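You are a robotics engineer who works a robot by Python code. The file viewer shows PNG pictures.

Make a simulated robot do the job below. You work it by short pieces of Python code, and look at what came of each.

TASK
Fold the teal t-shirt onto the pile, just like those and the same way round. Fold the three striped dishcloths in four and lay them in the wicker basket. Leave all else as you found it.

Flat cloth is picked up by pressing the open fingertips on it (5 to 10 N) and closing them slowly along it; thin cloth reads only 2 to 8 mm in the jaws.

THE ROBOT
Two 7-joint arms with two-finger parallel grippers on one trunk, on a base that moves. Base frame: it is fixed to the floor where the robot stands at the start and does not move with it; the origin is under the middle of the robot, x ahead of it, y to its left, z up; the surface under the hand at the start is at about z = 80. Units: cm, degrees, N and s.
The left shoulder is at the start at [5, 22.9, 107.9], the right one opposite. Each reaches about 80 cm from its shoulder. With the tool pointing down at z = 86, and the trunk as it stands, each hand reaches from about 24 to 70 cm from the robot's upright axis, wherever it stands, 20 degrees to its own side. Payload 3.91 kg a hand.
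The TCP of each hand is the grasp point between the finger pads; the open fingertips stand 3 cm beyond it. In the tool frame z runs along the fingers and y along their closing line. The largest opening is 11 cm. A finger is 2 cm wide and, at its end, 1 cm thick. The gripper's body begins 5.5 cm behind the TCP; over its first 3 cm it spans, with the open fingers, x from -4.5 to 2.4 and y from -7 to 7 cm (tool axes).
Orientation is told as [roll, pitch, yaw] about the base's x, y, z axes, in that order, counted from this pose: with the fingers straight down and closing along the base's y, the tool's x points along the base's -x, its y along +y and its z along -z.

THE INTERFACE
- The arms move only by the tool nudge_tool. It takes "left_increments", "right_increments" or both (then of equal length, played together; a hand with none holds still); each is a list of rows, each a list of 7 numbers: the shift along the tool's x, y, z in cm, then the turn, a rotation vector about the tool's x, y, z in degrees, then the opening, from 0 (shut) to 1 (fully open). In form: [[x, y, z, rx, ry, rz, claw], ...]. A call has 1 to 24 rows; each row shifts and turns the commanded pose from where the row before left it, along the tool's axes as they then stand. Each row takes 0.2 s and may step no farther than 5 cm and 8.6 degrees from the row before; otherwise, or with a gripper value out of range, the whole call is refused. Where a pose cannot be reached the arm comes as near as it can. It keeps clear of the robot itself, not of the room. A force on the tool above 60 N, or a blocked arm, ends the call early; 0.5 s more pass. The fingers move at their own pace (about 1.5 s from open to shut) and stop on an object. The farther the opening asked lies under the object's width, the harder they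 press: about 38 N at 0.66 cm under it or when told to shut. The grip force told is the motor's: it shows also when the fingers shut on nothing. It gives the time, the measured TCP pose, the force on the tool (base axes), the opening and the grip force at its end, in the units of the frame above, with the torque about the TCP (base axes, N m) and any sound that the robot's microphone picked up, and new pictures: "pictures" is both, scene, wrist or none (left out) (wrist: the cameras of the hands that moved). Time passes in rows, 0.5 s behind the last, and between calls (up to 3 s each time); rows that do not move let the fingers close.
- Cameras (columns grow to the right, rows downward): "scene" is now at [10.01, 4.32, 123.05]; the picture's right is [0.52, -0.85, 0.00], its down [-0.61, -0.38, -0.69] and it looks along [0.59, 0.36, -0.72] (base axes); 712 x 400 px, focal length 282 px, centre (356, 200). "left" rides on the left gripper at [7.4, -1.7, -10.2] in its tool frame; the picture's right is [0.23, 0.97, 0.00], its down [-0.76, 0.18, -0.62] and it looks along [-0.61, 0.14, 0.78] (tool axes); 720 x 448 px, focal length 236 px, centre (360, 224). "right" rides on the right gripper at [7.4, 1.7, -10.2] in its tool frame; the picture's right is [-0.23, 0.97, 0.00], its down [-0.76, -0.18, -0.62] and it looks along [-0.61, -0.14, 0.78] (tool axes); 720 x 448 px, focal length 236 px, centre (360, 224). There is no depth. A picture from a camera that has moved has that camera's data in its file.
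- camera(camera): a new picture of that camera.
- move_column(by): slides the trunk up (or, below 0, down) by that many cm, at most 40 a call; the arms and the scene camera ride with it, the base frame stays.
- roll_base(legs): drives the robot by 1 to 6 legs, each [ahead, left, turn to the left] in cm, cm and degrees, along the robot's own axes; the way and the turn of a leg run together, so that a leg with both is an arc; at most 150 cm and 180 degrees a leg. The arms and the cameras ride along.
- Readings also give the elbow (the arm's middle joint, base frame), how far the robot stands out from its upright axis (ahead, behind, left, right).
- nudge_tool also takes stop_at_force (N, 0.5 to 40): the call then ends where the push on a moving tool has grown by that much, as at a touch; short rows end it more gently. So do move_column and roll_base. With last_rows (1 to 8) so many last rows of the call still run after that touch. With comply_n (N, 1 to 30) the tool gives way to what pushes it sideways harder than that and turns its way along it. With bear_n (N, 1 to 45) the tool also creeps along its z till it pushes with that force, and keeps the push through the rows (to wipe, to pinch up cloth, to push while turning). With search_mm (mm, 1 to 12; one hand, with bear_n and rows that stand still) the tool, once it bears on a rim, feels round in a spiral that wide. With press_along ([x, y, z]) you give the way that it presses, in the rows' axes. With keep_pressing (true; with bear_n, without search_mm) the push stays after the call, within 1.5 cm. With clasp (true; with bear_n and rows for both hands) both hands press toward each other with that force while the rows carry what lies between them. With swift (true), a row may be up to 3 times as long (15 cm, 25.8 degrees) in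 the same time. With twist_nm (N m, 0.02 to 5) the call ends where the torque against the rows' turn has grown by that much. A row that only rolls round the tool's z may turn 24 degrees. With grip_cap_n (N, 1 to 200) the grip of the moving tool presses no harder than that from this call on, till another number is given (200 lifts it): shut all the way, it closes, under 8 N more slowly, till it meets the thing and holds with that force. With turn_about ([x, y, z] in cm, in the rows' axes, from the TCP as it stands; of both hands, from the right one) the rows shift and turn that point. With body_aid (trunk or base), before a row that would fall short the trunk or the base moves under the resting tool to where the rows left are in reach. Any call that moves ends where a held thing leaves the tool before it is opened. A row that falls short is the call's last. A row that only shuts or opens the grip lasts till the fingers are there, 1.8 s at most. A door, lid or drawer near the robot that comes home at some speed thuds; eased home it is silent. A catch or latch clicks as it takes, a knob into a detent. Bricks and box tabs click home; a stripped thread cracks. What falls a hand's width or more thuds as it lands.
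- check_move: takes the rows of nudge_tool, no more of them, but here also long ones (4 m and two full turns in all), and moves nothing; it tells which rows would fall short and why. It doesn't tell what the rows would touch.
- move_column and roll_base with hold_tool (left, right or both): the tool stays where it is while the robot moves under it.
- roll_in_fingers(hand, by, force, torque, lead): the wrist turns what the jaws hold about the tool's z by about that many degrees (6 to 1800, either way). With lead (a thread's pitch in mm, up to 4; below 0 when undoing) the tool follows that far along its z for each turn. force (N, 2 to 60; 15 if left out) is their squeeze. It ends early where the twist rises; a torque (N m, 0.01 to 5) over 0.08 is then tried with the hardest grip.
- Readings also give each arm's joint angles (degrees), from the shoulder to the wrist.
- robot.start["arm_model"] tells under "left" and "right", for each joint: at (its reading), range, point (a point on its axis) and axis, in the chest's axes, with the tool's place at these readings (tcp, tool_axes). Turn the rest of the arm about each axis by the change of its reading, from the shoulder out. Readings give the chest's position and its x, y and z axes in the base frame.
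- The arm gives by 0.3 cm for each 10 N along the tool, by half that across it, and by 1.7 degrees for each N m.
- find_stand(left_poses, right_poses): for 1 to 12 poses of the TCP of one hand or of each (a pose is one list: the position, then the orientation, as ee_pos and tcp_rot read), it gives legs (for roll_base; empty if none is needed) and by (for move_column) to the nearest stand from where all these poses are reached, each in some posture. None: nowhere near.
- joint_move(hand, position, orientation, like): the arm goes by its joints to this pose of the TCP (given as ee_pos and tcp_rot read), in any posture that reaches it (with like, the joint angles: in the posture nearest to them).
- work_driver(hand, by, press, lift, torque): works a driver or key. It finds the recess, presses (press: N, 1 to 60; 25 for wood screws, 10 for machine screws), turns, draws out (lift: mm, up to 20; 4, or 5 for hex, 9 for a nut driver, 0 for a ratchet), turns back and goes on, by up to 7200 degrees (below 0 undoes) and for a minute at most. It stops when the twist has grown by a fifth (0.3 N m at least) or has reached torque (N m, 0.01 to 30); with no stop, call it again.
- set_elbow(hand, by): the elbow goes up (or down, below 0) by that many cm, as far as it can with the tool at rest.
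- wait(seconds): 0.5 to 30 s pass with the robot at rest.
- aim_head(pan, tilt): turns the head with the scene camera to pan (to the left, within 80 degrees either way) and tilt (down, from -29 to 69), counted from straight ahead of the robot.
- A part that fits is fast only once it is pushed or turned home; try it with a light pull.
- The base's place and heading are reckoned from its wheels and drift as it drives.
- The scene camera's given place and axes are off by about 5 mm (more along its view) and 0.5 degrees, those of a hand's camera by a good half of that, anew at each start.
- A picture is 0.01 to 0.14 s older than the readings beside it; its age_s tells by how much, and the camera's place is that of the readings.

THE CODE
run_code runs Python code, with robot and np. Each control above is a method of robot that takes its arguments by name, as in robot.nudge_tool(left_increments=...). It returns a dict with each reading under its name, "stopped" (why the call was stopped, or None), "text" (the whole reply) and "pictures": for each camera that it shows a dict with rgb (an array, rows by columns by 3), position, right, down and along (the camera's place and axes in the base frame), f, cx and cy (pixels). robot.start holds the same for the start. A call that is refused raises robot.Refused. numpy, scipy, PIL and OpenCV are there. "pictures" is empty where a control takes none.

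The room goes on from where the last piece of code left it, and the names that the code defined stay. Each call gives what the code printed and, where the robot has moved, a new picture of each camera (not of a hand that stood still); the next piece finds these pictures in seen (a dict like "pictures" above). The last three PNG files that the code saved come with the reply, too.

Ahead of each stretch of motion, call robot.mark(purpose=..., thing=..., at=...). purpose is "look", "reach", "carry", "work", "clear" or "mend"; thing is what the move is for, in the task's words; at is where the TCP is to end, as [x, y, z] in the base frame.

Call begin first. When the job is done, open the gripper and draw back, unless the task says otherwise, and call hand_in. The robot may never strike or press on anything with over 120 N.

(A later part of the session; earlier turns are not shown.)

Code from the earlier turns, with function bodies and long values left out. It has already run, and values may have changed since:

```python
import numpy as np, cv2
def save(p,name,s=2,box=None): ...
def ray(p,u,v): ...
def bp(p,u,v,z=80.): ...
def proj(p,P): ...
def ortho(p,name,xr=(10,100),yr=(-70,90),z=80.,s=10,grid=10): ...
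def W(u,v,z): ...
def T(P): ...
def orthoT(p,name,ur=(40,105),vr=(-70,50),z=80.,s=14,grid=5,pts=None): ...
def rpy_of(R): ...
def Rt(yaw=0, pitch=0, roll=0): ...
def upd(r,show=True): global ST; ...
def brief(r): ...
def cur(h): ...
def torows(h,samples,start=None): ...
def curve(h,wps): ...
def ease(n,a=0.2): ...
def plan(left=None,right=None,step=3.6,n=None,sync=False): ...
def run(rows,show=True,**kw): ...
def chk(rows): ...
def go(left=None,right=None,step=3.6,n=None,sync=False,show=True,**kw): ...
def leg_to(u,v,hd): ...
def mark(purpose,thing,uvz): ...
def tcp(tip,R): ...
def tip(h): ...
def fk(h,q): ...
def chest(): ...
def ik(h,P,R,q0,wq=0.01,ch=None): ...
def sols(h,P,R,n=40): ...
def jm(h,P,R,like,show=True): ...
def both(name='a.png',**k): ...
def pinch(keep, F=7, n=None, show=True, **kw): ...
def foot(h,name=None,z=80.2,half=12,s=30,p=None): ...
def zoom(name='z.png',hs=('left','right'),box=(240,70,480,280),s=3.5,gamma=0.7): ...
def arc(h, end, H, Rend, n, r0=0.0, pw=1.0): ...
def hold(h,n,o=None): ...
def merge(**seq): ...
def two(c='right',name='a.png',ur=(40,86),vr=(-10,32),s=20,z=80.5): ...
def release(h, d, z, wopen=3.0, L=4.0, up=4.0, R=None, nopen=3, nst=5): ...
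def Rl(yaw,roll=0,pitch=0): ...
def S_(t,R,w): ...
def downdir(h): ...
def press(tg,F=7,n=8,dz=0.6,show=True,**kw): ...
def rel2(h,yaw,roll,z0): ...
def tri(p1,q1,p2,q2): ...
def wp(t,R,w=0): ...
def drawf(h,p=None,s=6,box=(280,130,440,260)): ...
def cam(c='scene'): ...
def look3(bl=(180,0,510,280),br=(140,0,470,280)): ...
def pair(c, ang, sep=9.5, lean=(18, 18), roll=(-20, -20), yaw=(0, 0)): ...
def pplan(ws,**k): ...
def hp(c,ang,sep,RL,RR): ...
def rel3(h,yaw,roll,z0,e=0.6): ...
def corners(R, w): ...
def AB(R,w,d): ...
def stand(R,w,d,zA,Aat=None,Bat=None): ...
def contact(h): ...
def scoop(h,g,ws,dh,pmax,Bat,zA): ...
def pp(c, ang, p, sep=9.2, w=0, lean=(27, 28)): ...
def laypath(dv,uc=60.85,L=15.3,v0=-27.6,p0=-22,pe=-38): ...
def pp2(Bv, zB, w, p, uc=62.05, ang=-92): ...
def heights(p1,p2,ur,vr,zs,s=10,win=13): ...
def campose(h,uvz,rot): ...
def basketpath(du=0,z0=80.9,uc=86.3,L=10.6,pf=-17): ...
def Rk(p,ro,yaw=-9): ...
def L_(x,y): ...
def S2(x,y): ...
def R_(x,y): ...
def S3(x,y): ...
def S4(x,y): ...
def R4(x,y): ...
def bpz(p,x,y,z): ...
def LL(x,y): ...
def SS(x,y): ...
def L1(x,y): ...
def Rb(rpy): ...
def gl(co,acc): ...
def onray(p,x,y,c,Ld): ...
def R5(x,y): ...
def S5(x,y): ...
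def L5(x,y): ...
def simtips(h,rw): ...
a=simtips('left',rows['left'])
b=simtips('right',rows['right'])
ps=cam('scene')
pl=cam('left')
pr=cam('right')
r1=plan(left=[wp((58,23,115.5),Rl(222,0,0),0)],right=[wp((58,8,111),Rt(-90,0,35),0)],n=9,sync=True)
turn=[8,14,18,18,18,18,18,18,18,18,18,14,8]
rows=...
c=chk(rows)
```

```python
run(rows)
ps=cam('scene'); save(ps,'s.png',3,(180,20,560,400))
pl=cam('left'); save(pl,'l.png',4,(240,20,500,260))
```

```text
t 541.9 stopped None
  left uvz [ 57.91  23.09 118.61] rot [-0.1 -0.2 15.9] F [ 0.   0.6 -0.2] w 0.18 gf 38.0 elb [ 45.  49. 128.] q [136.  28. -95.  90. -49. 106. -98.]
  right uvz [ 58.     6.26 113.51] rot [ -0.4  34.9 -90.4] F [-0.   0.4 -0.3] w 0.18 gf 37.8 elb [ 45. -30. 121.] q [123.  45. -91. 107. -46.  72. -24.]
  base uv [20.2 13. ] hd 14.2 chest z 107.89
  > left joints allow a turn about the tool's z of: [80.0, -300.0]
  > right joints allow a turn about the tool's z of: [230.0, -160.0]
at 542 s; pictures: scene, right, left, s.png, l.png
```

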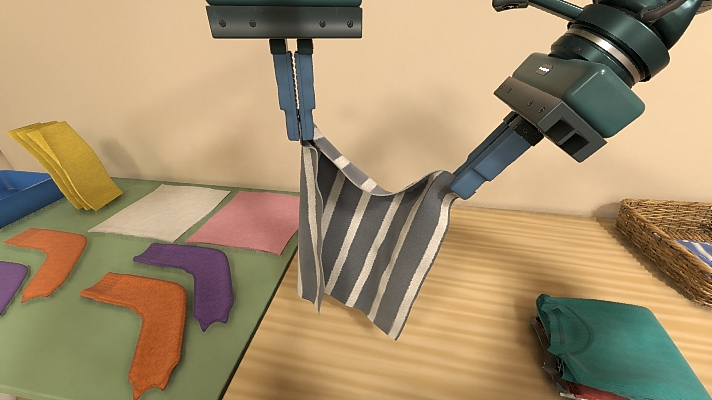

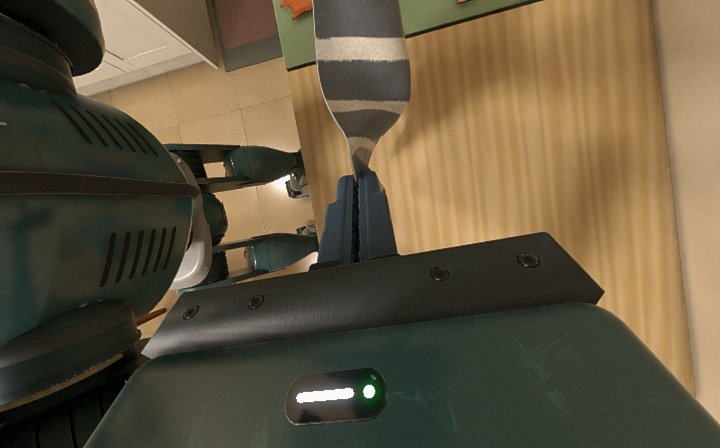

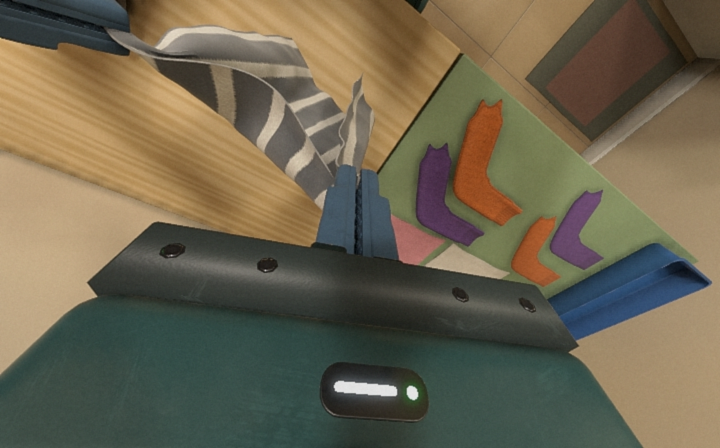

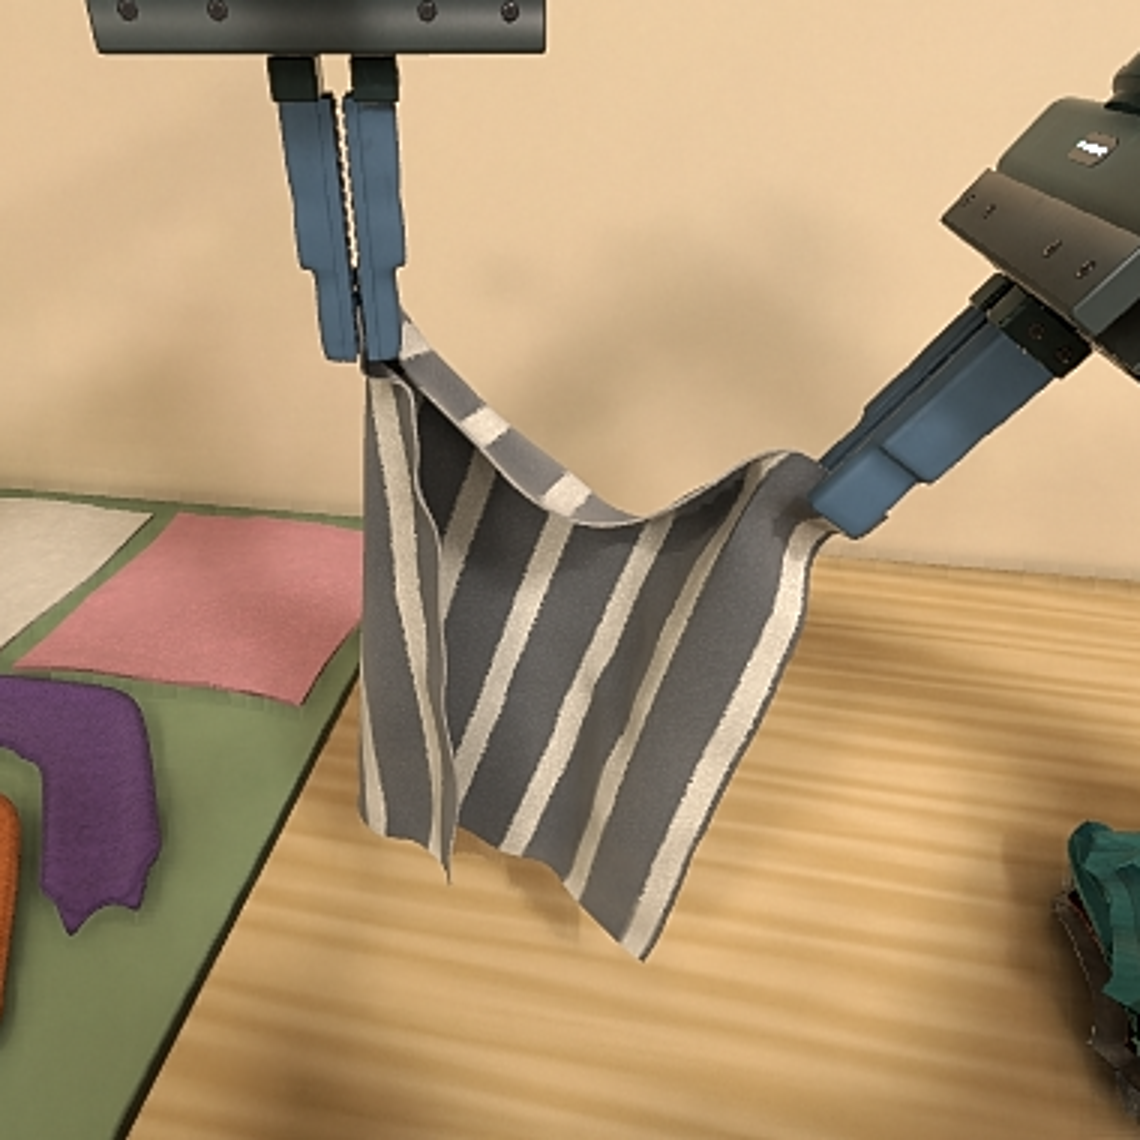

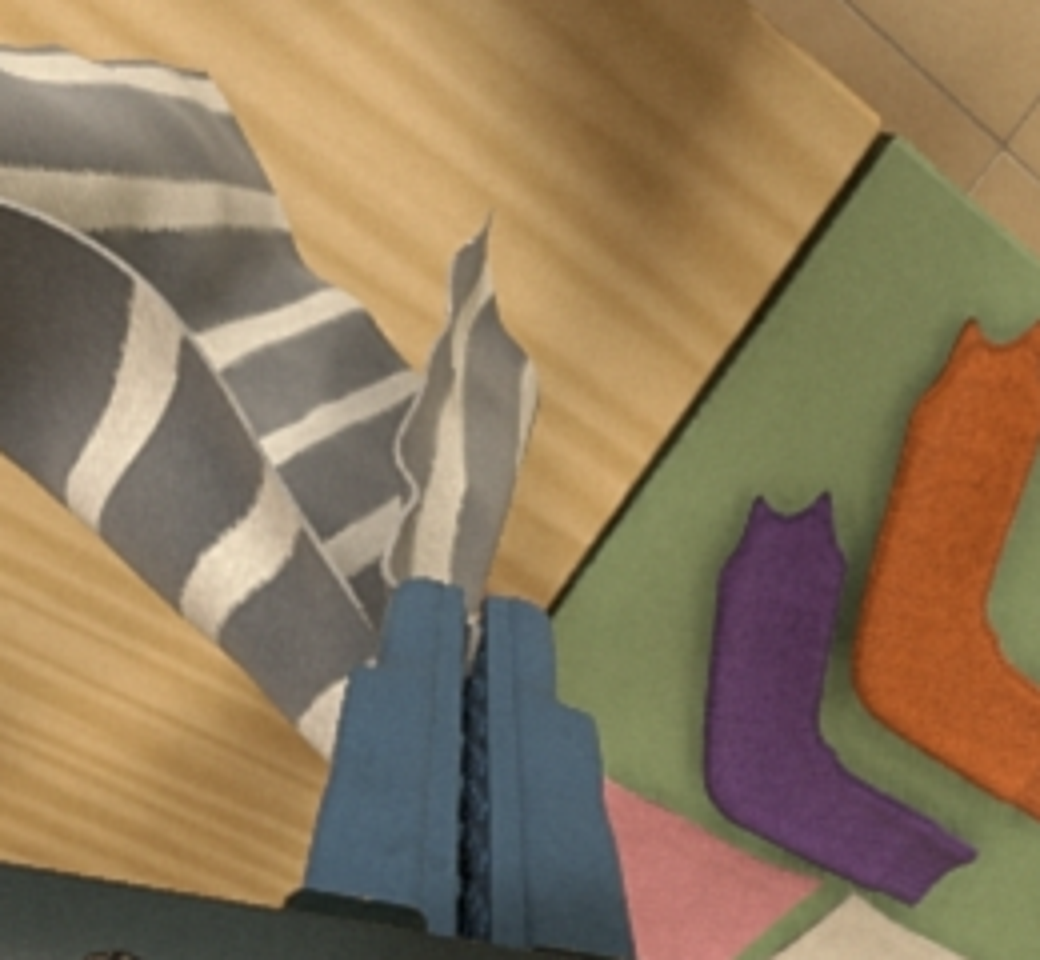

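```python
mark('work','grey striped dishcloth',(56,26.5,109))
rows=plan(left=[wp((56,26.5,108.8),Rl(-54,0,0),0)],right=[wp((56,4.5,109.6),Rt(-90,0,0),0)],n=12,sync=True)
print([np.round(np.linalg.norm(np.array(rows[h])[:,3:6],axis=1).max(),1) for h in rows])
c=chk(rows); print(c['text'][:600])
if 'every row' in c['text']:
    run(rows)
    ps=cam('scene'); save(ps,'s.png',3,(180,60,560,400))
    pl=cam('left'); save(pl,'l.png',4,(240,20,500,260))
```

```text
[np.float64(6.8), np.float64(3.4)]
rows 12 | every row is in reach
every row is in reach
t 545.1 stopped None
  left uvz [ 55.98  26.44 111.73] rot [  0.1  -0.2 -53.9] F [ 0.3  0.4 -0.3] w 0.18 gf 37.5 elb [ 46.  54. 122.] q [ 124.   38.  -87.  107.  -57.  104. -160.]
  right uvz [ 56.06   4.49 112.56] rot [  0.2  -0.1 -90.1] F [ 0.1 -0.1  0. ] w 0.18 gf 38.5 elb [ 46. -23. 127.] q [134.  30. -98. 102. -50.  96. -18.]
  base uv [20.2 13. ] hd 14.2 chest z 107.91
  > left joints allow a turn about the tool's z of: [10.0, -360.0]
  > right joints allow a turn about the tool's z of: [220.0, -160.0]
at 545 s; pictures: scene, right, left, s.png, l.png
```

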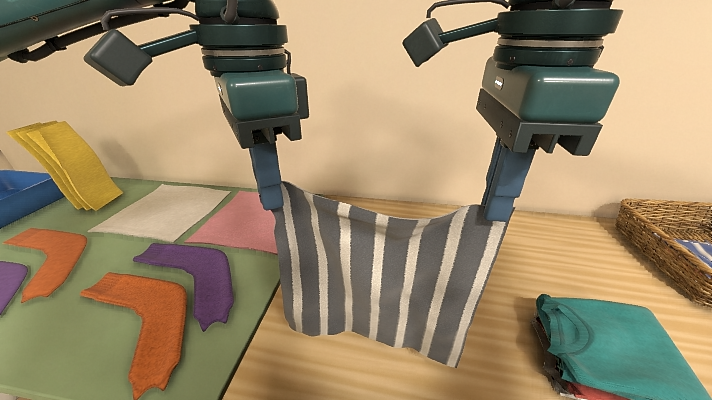

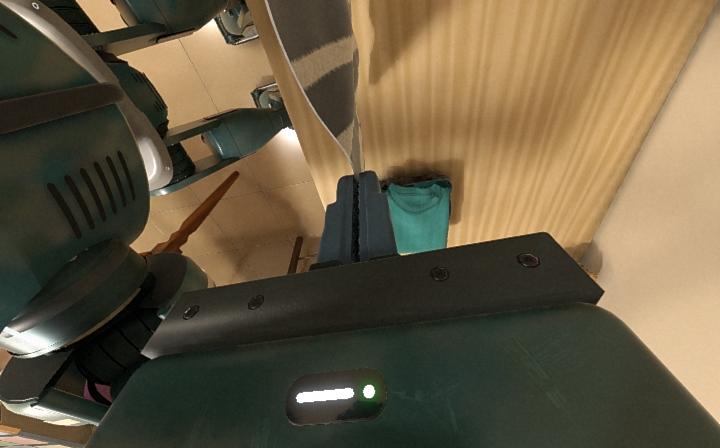

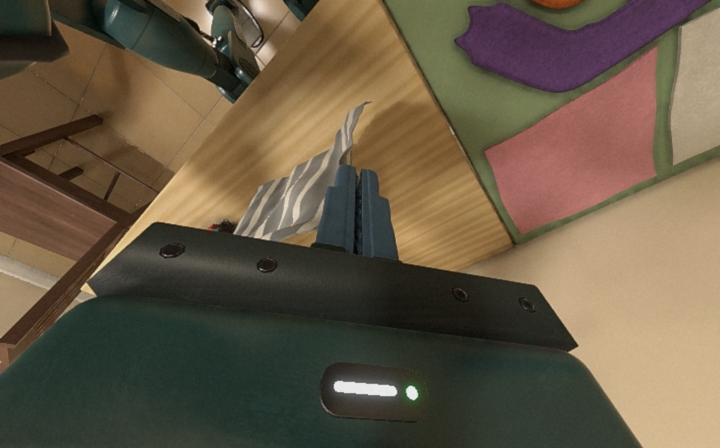

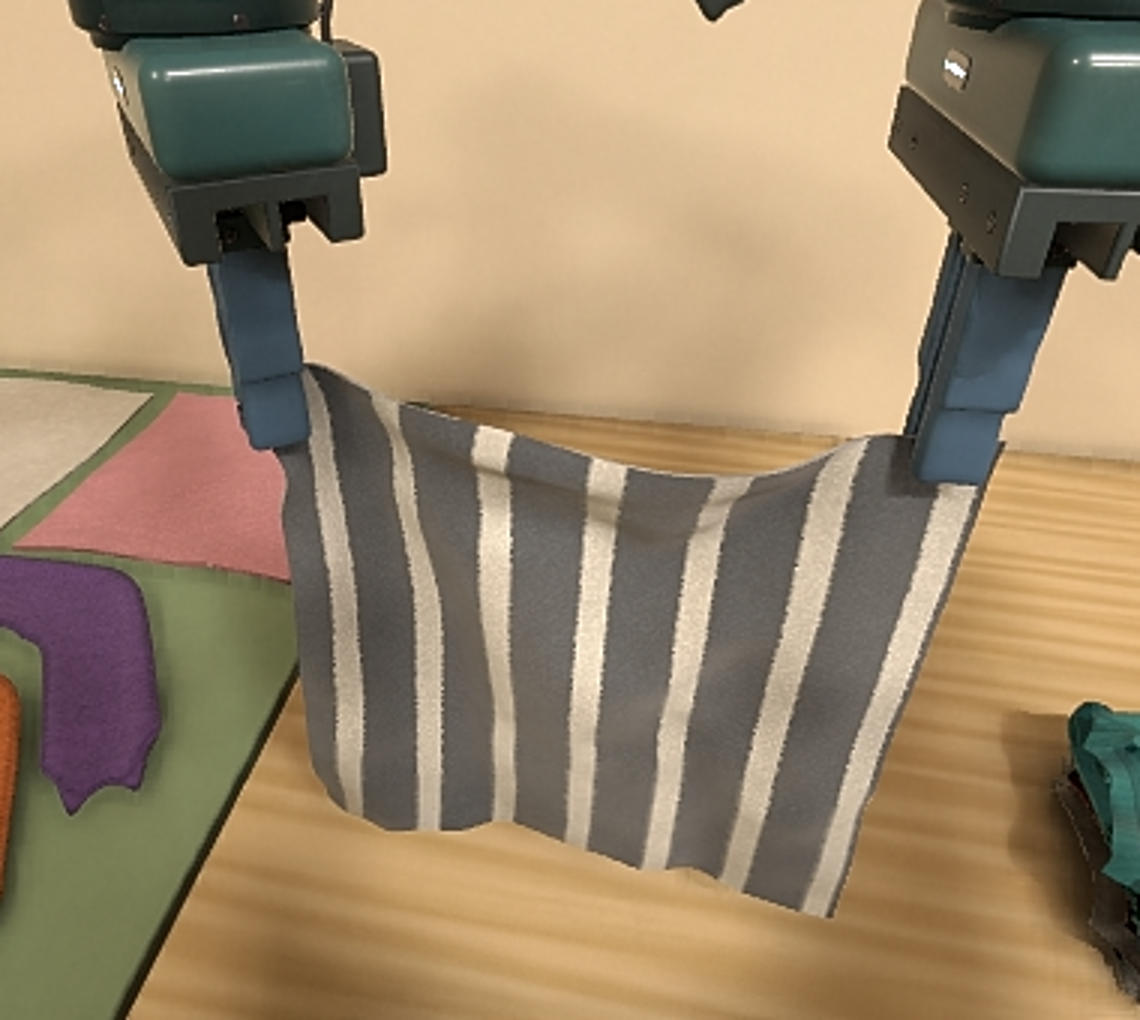

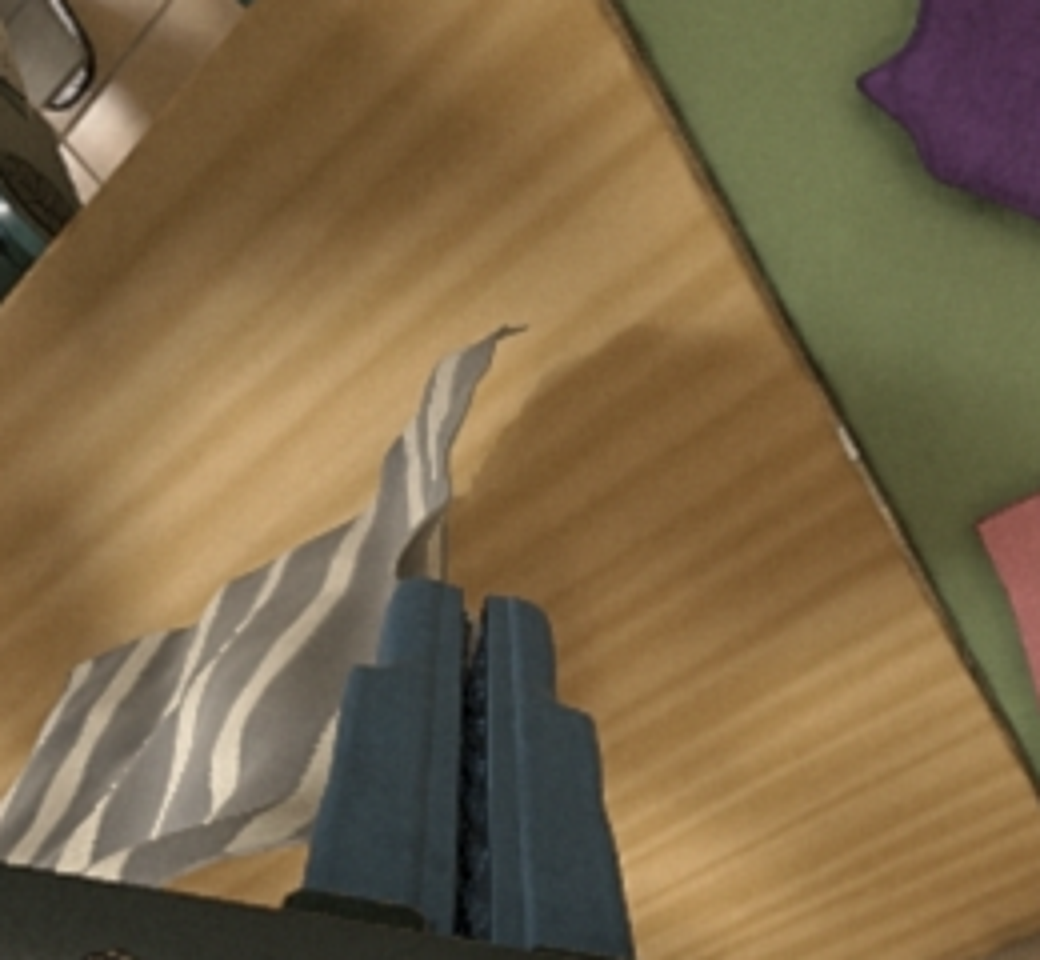

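```python
def S6(x,y): return (180+x/3,60+y/3)
def L6(x,y): return (240+x/4,20+y/4)
print('D',tri(ps,S6(312,765),pl,L6(525,328)))
print('stripe7 bottom',tri(ps,S6(352,815),pl,L6(445,357)))
print('stripe5 bottom',tri(ps,S6(503,822),pl,L6(358,518)))
print('A',onray(ps,*S6(832,915),tip('right'),25.6))
print(tip('left'),tip('right'))
```

```text
D (array([57. , 28.4, 88.9]), 0.63)
stripe7 bottom (array([55.9, 25.9, 87.5]), 1.38)
stripe5 bottom (array([58.5, 18.9, 84.9]), 1.79)
A [55.8  3.2 84. ]
[ 55.99031016  26.43731904 108.73002285] [ 56.07216834   4.48558894 109.56002285]
at 545 s; pictures: none, as the robot has not moved
```

```python
def bpu(p,x,y,u):
    dv=np.array(p['along'])+np.array(p['right'])*(x-p['cx'])/p['f']+np.array(p['down'])*(y-p['cy'])/p['f']
    o=T(np.array(p['position'])); d_=T(np.array(p['position'])+dv)-o
    return np.round(o+d_*(u-o[0])/d_[0],1)
for x,y in [(312,765),(352,815),(428,830),(503,822),(578,848),(655,868),(732,890),(832,915),(312,365),(1003,442),(275,448),(680,476)]:
    print((x,y),bpu(ps,*S6(x,y),56),bpu(ps,*S6(x,y),58))
save(ps,'s.png',10,(265,280,365,350))
save(pl,'l.png',10,(325,85,395,175))
```

```text
(312, 765) [56.  28.2 90. ] [58.  29.4 87. ]
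(352, 815) [56.  26.6 86.4] [58.  27.7 83.1]
(428, 830) [56.  22.8 86. ] [58.  23.5 82.7]
(503, 822) [56.  19.  87.5] [58.  19.4 84.3]
(578, 848) [56.  15.4 86.2] [58.  15.5 82.9]
(655, 868) [56.  11.6 85.4] [58.  11.4 82.1]
(732, 890) [56.   7.9 84.5] [58.   7.3 81.1]
(832, 915) [56.   3.1 83.6] [58.   2.1 80.1]
(312, 365) [ 56.   25.1 111.8] [ 58.   26.  110.6]
(1003, 442) [ 56.    2.9 110.8] [ 58.    2.  109.6]
(275, 448) [ 56.   27.  108.2] [ 58.   28.1 106.8]
(680, 476) [ 56.   12.6 108.5] [ 58.   12.5 107.1]
at 545 s; pictures: s.png, l.png
```

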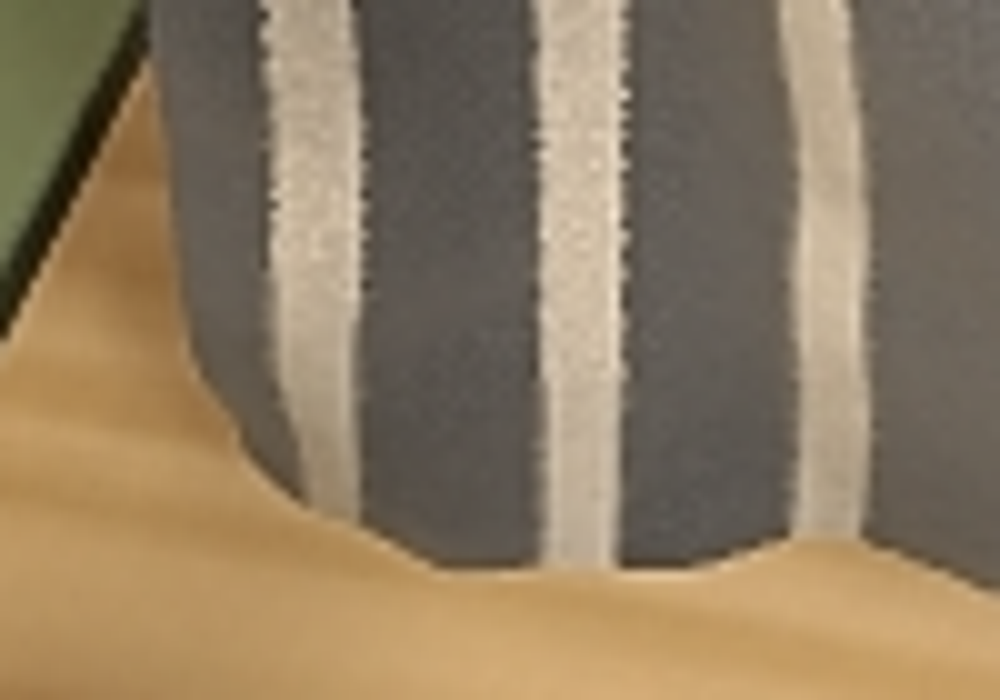

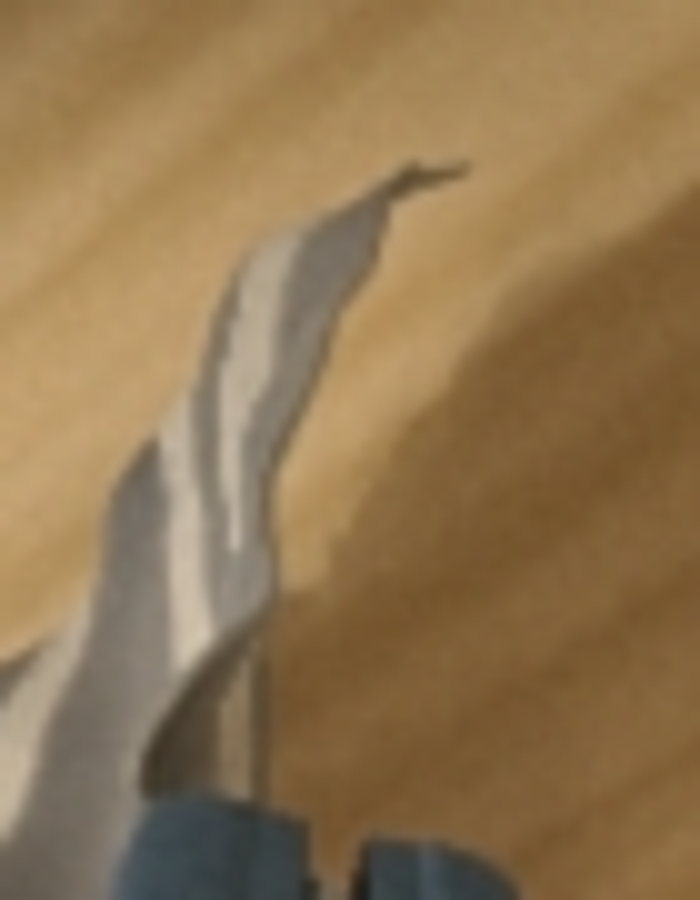

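```python
def L7(x,y): return (325+x/10,85+y/10)
for x,y in [(468,168),(410,165),(300,230),(245,260),(185,400),(115,490),(85,610),(0,660)]:
    print((x,y),bpz(pl,*L7(x,y),85.5),bpz(pl,*L7(x,y),87))
for x,y in [(280,558),(225,588),(165,632),(80,662)]:
    print((x,y),bpz(pl,*L6(x,y),84.5))
```

```text
(468, 168) [58.  27.9 85.5] [57.6 28.1 87. ]
(410, 165) [57.4 27.3 85.5] [57.1 27.5 87. ]
(300, 230) [57.  25.6 85.5] [56.7 25.8 87. ]
(245, 260) [56.8 24.7 85.5] [56.5 25.  87. ]
(185, 400) [57.7 22.7 85.5] [57.4 23.1 87. ]
(115, 490) [58.  21.  85.5] [57.7 21.4 87. ]
(85, 610) [59.1 19.3 85.5] [58.7 19.8 87. ]
(0, 660) [58.8 17.7 85.5] [58.4 18.3 87. ]
(280, 558) [58.4 14.3 84.5]
(225, 588) [57.8 11.5 84.5]
(165, 632) [57.5  7.8 84.5]
(80, 662) [55.9  3.6 84.5]
at 545 s; pictures: none, as the robot has not moved
```

```python
mark('work','grey striped dishcloth',(76.5,3.6,93))
UZ=[(56.4,106.8),(58.5,104.9),(62,103.8),(66,102.0),(70,99.2),(74,95.6),(76.5,93.0)]
yl=[-53,-52,-50,-48,-46,-45,-44]
rows=plan(left=[wp((u_,27.3 if i else 27.1,z_-0.9),Rl(y_,0,0),0) for i,((u_,z_),y_) in enumerate(zip(UZ,yl))],
          right=[wp((u_,3.5 if i else 3.7,z_),Rt(-90,0,0),0) for i,(u_,z_) in enumerate(UZ)],n=20,sync=True)
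a=simtips('left',rows['left']); b=simtips('right',rows['right'])
print(np.round(np.c_[a,b],1))
c=chk(rows); print(c['text'][:600])
```

```text
[[ 56.   26.5 108.2  56.    4.3 109.1]
 [ 56.1  26.7 107.4  56.1   4.  108.2]
 [ 56.3  27.  106.2  56.3   3.7 107.1]
 [ 57.1  27.2 105.   57.1   3.6 105.9]
 [ 58.5  27.3 104.   58.5   3.5 104.9]
 [ 60.   27.3 103.5  60.    3.5 104.4]
 [ 61.6  27.3 103.   61.6   3.5 103.9]
 [ 63.1  27.3 102.5  63.1   3.5 103.4]
 [ 64.6  27.3 101.8  64.6   3.5 102.7]
 [ 66.   27.3 101.1  66.    3.5 102. ]
 [ 67.4  27.3 100.2  67.4   3.5 101.1]
 [ 68.7  27.3  99.3  68.7   3.5 100.2]
 [ 70.   27.3  98.3  70.    3.5  99.2]
 [ 71.2  27.3  97.3  71.2   3.5  98.2]
 [ 72.4  27.3  96.2  72.4   3.5  97.1]
 [ 73.6  27.3  95.1  73.6   3.5  96. ]
 [ 74.8  27.3  94.   74.8   3.5  94.9]
 [ 75.6  27.3  93.   75.6   3.5  93.9]
 [ 76.2  27.3  92.4  76.2   3.5  93.3]
 [ 76.5  27.3  92.1  76.5   3.5  93. ]]
rows 20 | left hand would fall short: row 15, 16, 17, 18, 19 (row 15: joint 7 at its end (1 is at the shoulder); short by 0.5 cm and 0.0 degrees; another posture of the arm reaches the last pose; with body_aid the robot looks for a place from which the rows are in reach)
left hand would fall short: row 15, 16, 17, 18, 19 (row 15: joint 7 at its end (1 is at the shoulder); short by 0.5 cm and 0.0 degrees; another posture of the arm reaches the last pose; with body_aid the robot looks for a place from which the rows are in reach)
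at 545 s; pictures: scene
```

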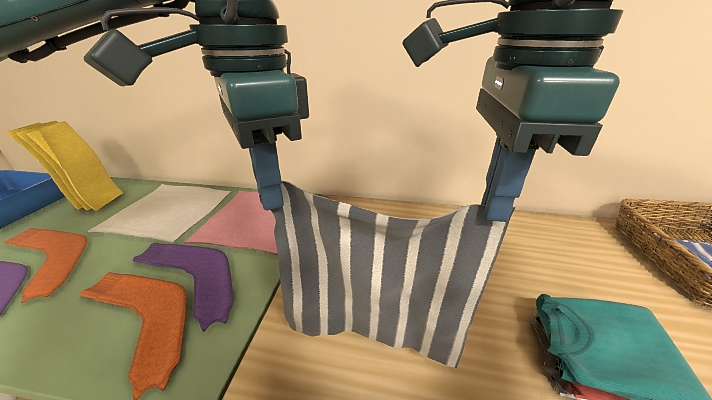

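```python
UZ=[(51.5,108.2),(49.2,106.6),(50.7,104.9),(54,103.8),(58,102.0),(62,99.2),(66,95.6),(68.5,93.0)]
for yl in ([-54,-54,-54,-53,-51,-48,-45,-43],[-54,-54,-53,-51,-48,-44,-40,-38],[-54,-53,-52,-49,-45,-40,-35,-32]):
    rows=plan(left=[wp((u_,27.3 if i else 27.0,z_-0.9),Rl(y_,0,0),0) for i,((u_,z_),y_) in enumerate(zip(UZ,yl))],
          right=[wp((u_,3.5 if i else 3.8,z_),Rt(-90,0,0),0) for i,(u_,z_) in enumerate(UZ)],n=24,sync=True)
    c=chk(rows); print(yl,c['text'][:200])
    if 'every row' in c['text']: break
a=simtips('left',rows['left']); b=simtips('right',rows['right'])
print(np.round(np.c_[a,b],1))
```

```text
rows 24 | every row is in reach
[-54, -54, -54, -53, -51, -48, -45, -43] every row is in reach
[[ 55.6  26.5 108.7  55.7   4.4 109.5]
 [ 54.9  26.6 108.5  55.    4.3 109.4]
 [ 53.9  26.7 108.3  53.9   4.2 109.1]
 [ 52.7  26.9 107.8  52.7   4.  108.7]
 [ 51.3  27.  107.2  51.3   3.8 108.1]
 [ 49.7  27.2 106.4  49.7   3.6 107.3]
 [ 49.3  27.3 105.3  49.3   3.5 106.2]
 [ 50.5  27.3 104.1  50.5   3.5 105. ]
 [ 51.8  27.3 103.5  51.8   3.5 104.4]
 [ 53.4  27.3 103.1  53.4   3.5 104. ]
 [ 54.8  27.3 102.6  54.8   3.5 103.5]
 [ 56.3  27.3 102.   56.3   3.5 102.9]
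 [ 57.6  27.3 101.3  57.6   3.5 102.2]
 [ 59.   27.3 100.5  59.    3.5 101.4]
 [ 60.2  27.3  99.6  60.2   3.5 100.5]
 [ 61.5  27.3  98.7  61.5   3.5  99.6]
 [ 62.7  27.3  97.7  62.7   3.5  98.6]
 [ 63.8  27.3  96.7  63.8   3.5  97.6]
 [ 65.   27.3  95.7  65.    3.5  96.6]
 [ 66.1  27.3  94.6  66.1   3.5  95.5]
 [ 67.   27.3  93.7  67.    3.5  94.6]
 [ 67.8  27.3  92.9  67.8   3.5  93.8]
 [ 68.2  27.3  92.4  68.2   3.5  93.3]
 [ 68.5  27.3  92.1  68.5   3.5  93. ]]
at 546 s; pictures: scene
```

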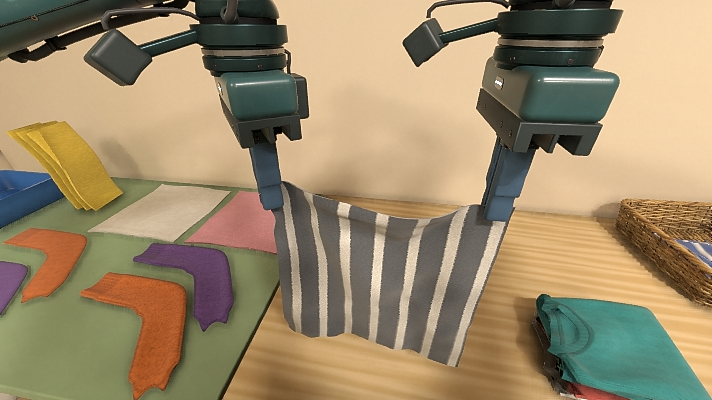

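```python
mark('work','grey striped dishcloth',(68.5,3.5,93))
upd(robot.aim_head(pan=0,tilt=48),) 
run(rows)
ps=cam('scene'); save(ps,'s.png',4,(220,60,500,320))
orthoT(ps,'o.png',(42,76),(-4,36),z=80.2,s=26,grid=2)
```

```text
t 547.1 stopped None
  left uvz [ 55.99  26.44 111.73] rot [  0.1  -0.2 -53.8] F [ 0.3  0.7 -0.2] w 0.18 gf 37.9 elb [ 46.  54. 122.] q [ 124.   38.  -87.  107.  -57.  104. -160.]
  right uvz [ 56.07   4.5  112.56] rot [  0.2   0.  -90.1] F [ 0.   0.2 -0.1] w 0.18 gf 38.4 elb [ 46. -23. 127.] q [134.  30. -98. 102. -50.  96. -18.]
  base uv [20.2 13. ] hd 14.2 chest z 107.9
t 552.3 stopped None
  left uvz [68.39 27.19 95.14] rot [ -0.5   0.2 -43.7] F [-0.1 -3.3 -0.2] w 0.18 gf 37.9 elb [ 51.  52. 115.] q [ 105.   34. -100.   93.  -77.   88. -166.]
  right uvz [68.41  3.83 96.11] rot [ -0.1   0.6 -89.6] F [-0.   3.7  0.4] w 0.18 gf 38.1 elb [ 52. -21. 119.] q [ 113.   25. -109.   90.  -68.   81.  -30.]
  base uv [20.2 13. ] hd 14.2 chest z 107.99
  > left joints allow a turn about the tool's z of: [0.0, -350.0]
  > right joints allow a turn about the tool's z of: [220.0, -140.0]
at 552 s; pictures: scene, right, left, s.png, o.png
```

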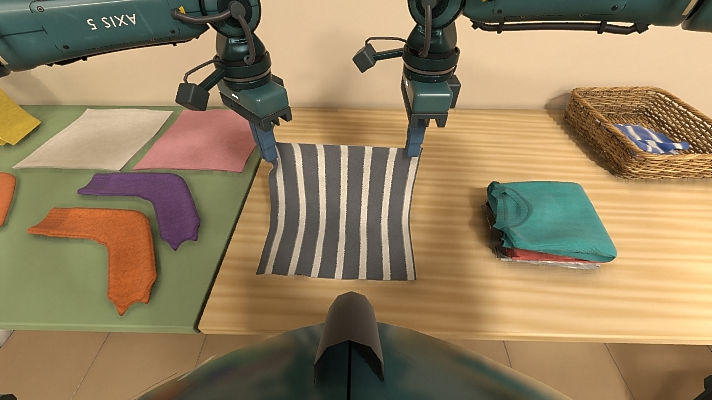

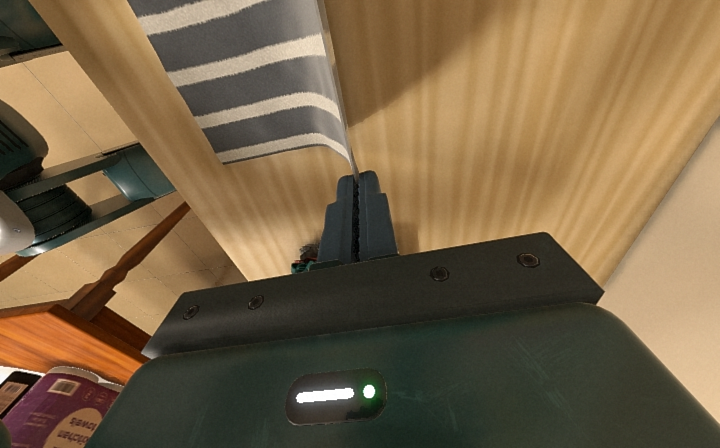

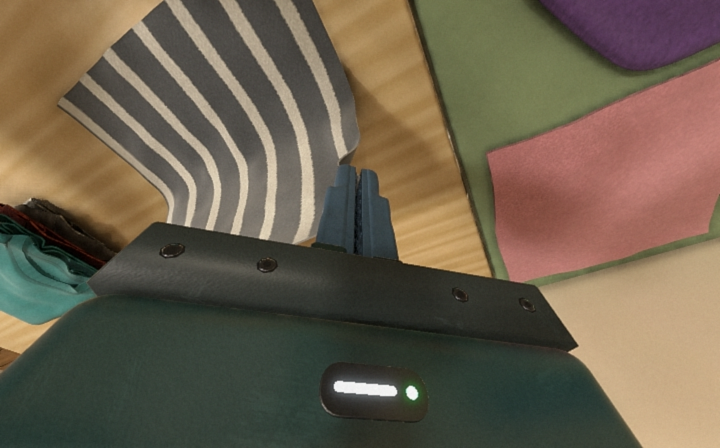

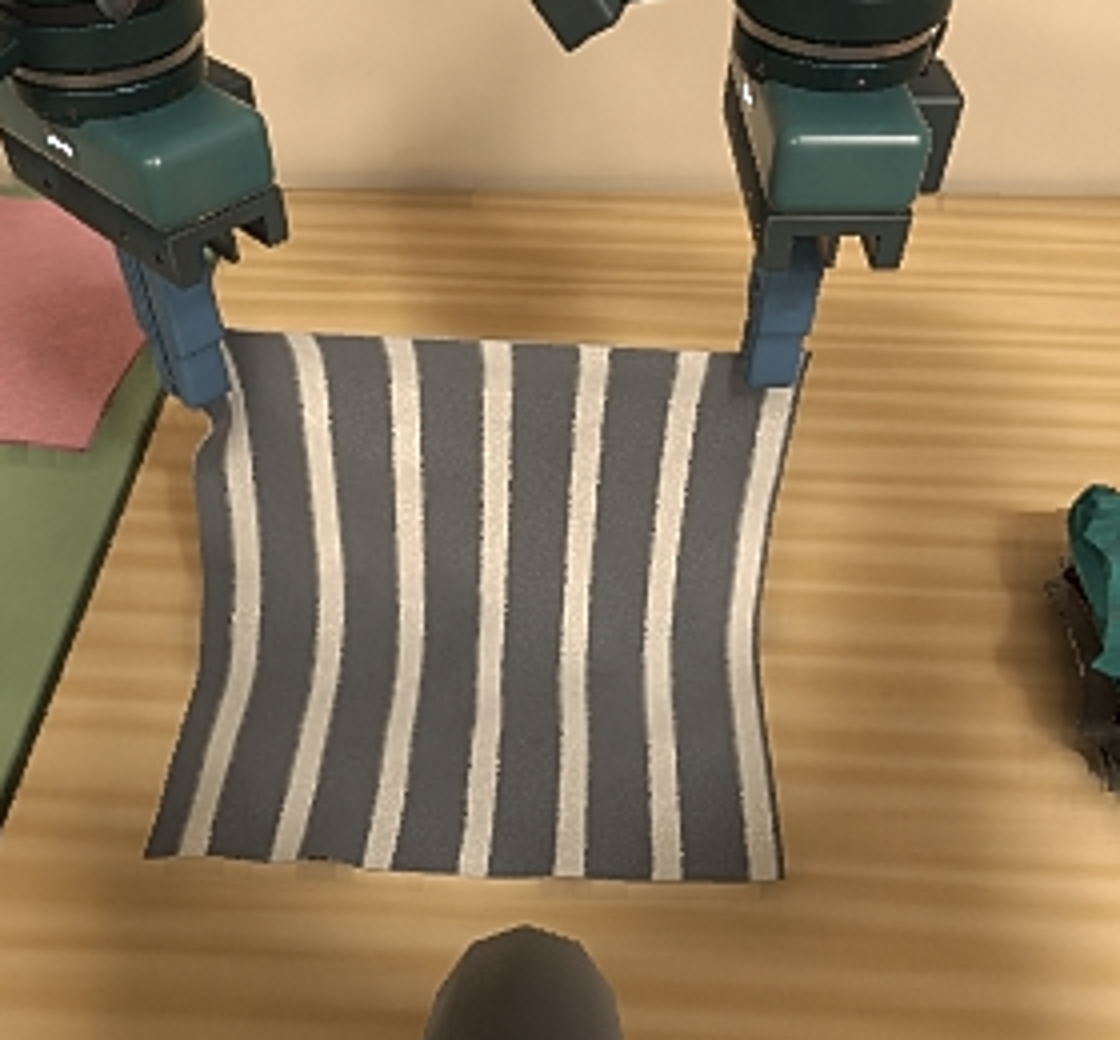

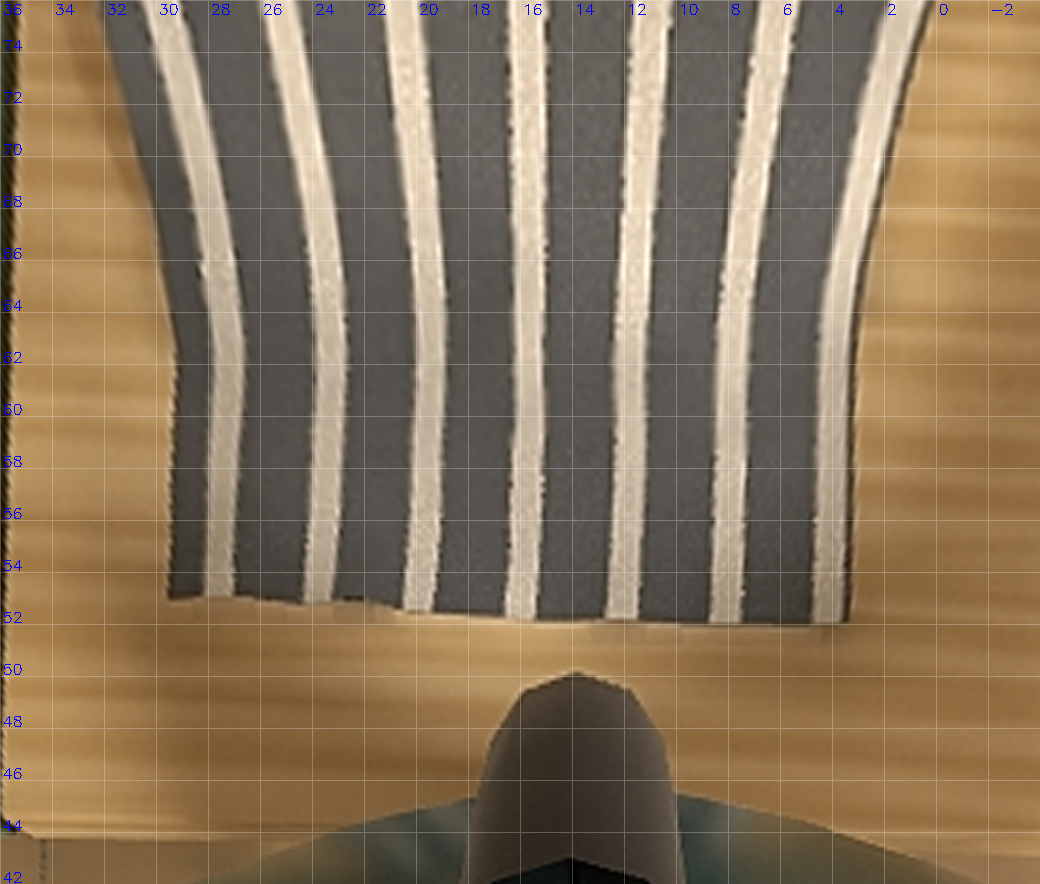

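```python
pl=cam('left'); pr=cam('right')
orthoT(pr,'r.png',(46,72),(-4,22),z=80.1,s=32,grid=2)
orthoT(pl,'l.png',(46,76),(-2,34),z=80.1,s=26,grid=2)
save(ps,'s.png',12,(245,125,305,190))
print(tip('left'),tip('right'))
```

```text
[68.36432787 27.18101223 92.14013251] [68.40415693  3.86548429 93.11016906]
at 553 s; pictures: r.png, l.png, s.png
```

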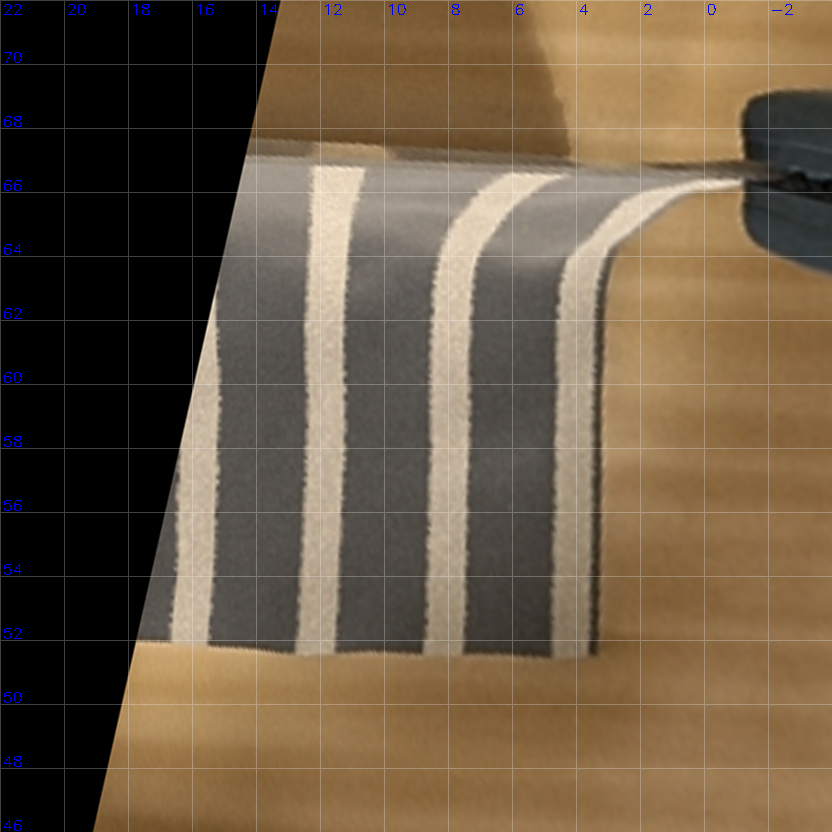

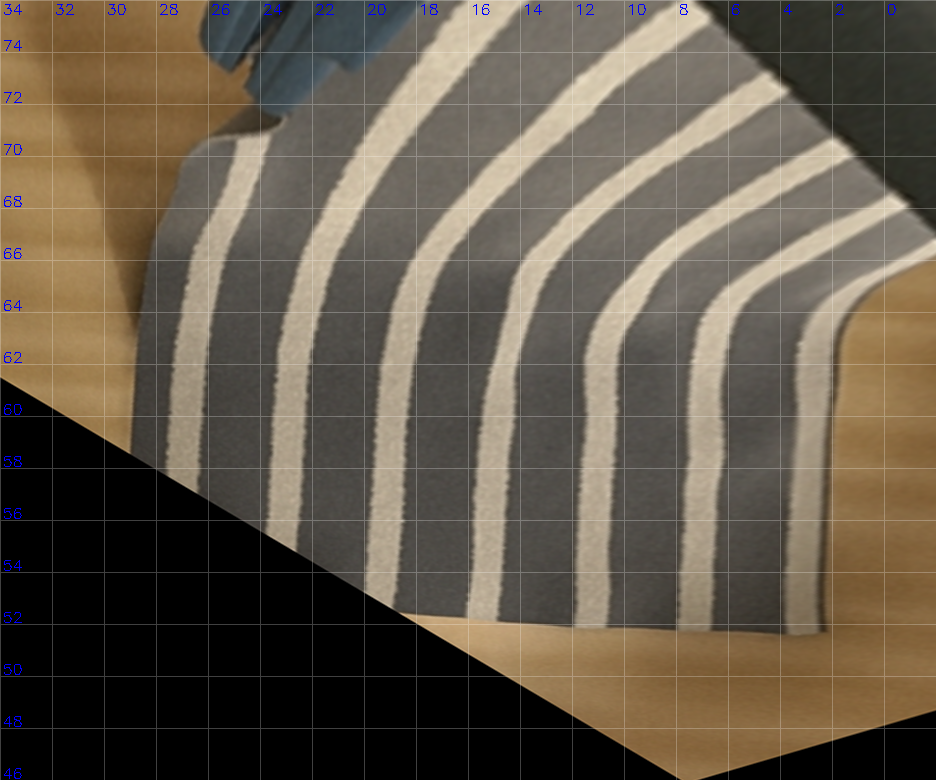

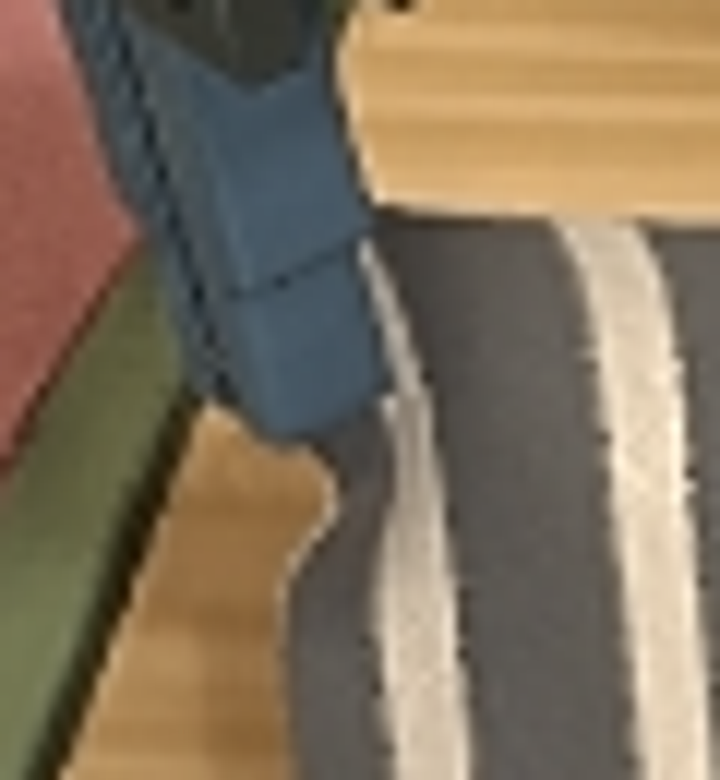

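```python
PR=[(64.5,4.3,92.2),(61,4.5,91.0),(57.8,4.6,88.8),(55.2,4.6,85.9),(53.5,4.6,83),(52.9,4.6,81.2)]
PLf=[(65.1,27.1,91.1),(61.9,27.1,90),(59.1,27.1,88),(56.8,27.1,85.4),(55.3,27.1,82.8),(54.7,27.1,81.2)]
for yl in ([-46,-49,-52,-55,-57,-58],[-46,-48,-50,-52,-53,-54],[-45,-46,-47,-48,-49,-50]):
    rows=plan(left=[wp(p_,Rl(y_,0,0),0) for p_,y_ in zip(PLf,yl)],right=[wp(p_,Rt(-90,0,0),0) for p_ in PR],n=16,sync=True)
    c=chk(rows); print(yl,c['text'][:200])
    if 'every row' in c['text']: break
if 'every row' in c['text']:
    mark('work','grey striped dishcloth',(52.9,4.6,81.2))
    run(rows)
    ps=cam('scene'); save(ps,'s.png',4,(220,100,500,330))
    pl=cam('left'); pr=cam('right')
    save(pl,'l.png',3,(160,0,520,260)); save(pr,'r.png',3,(200,0,560,260))
```

```text
rows 16 | every row is in reach
[-46, -49, -52, -55, -57, -58] every row is in reach
t 556.3 stopped None
  left uvz [54.91 27.14 84.11] rot [  0.3   0.  -57.2] F [ 0.   0.6 -0.1] w 0.18 gf 38.1 elb [ 49.  56. 111.] q [  98.   42. -109.  126.  -93.   76. -155.]
  right uvz [53.    4.38 84.06] rot [ -0.1  -0.2 -90. ] F [0.1 0.2 0.2] w 0.18 gf 37.9 elb [ 52. -23. 116.] q [ 110.   27. -120.  125.  -87.   63.    3.]
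  base uv [20.2 13. ] hd 14.2 chest z 107.95
  > left joints allow a turn about the tool's z of: [10.0, -330.0]
  > right joints allow a turn about the tool's z of: [170.0, -170.0]
at 556 s; pictures: scene, right, left, s.png, l.png, r.png
```

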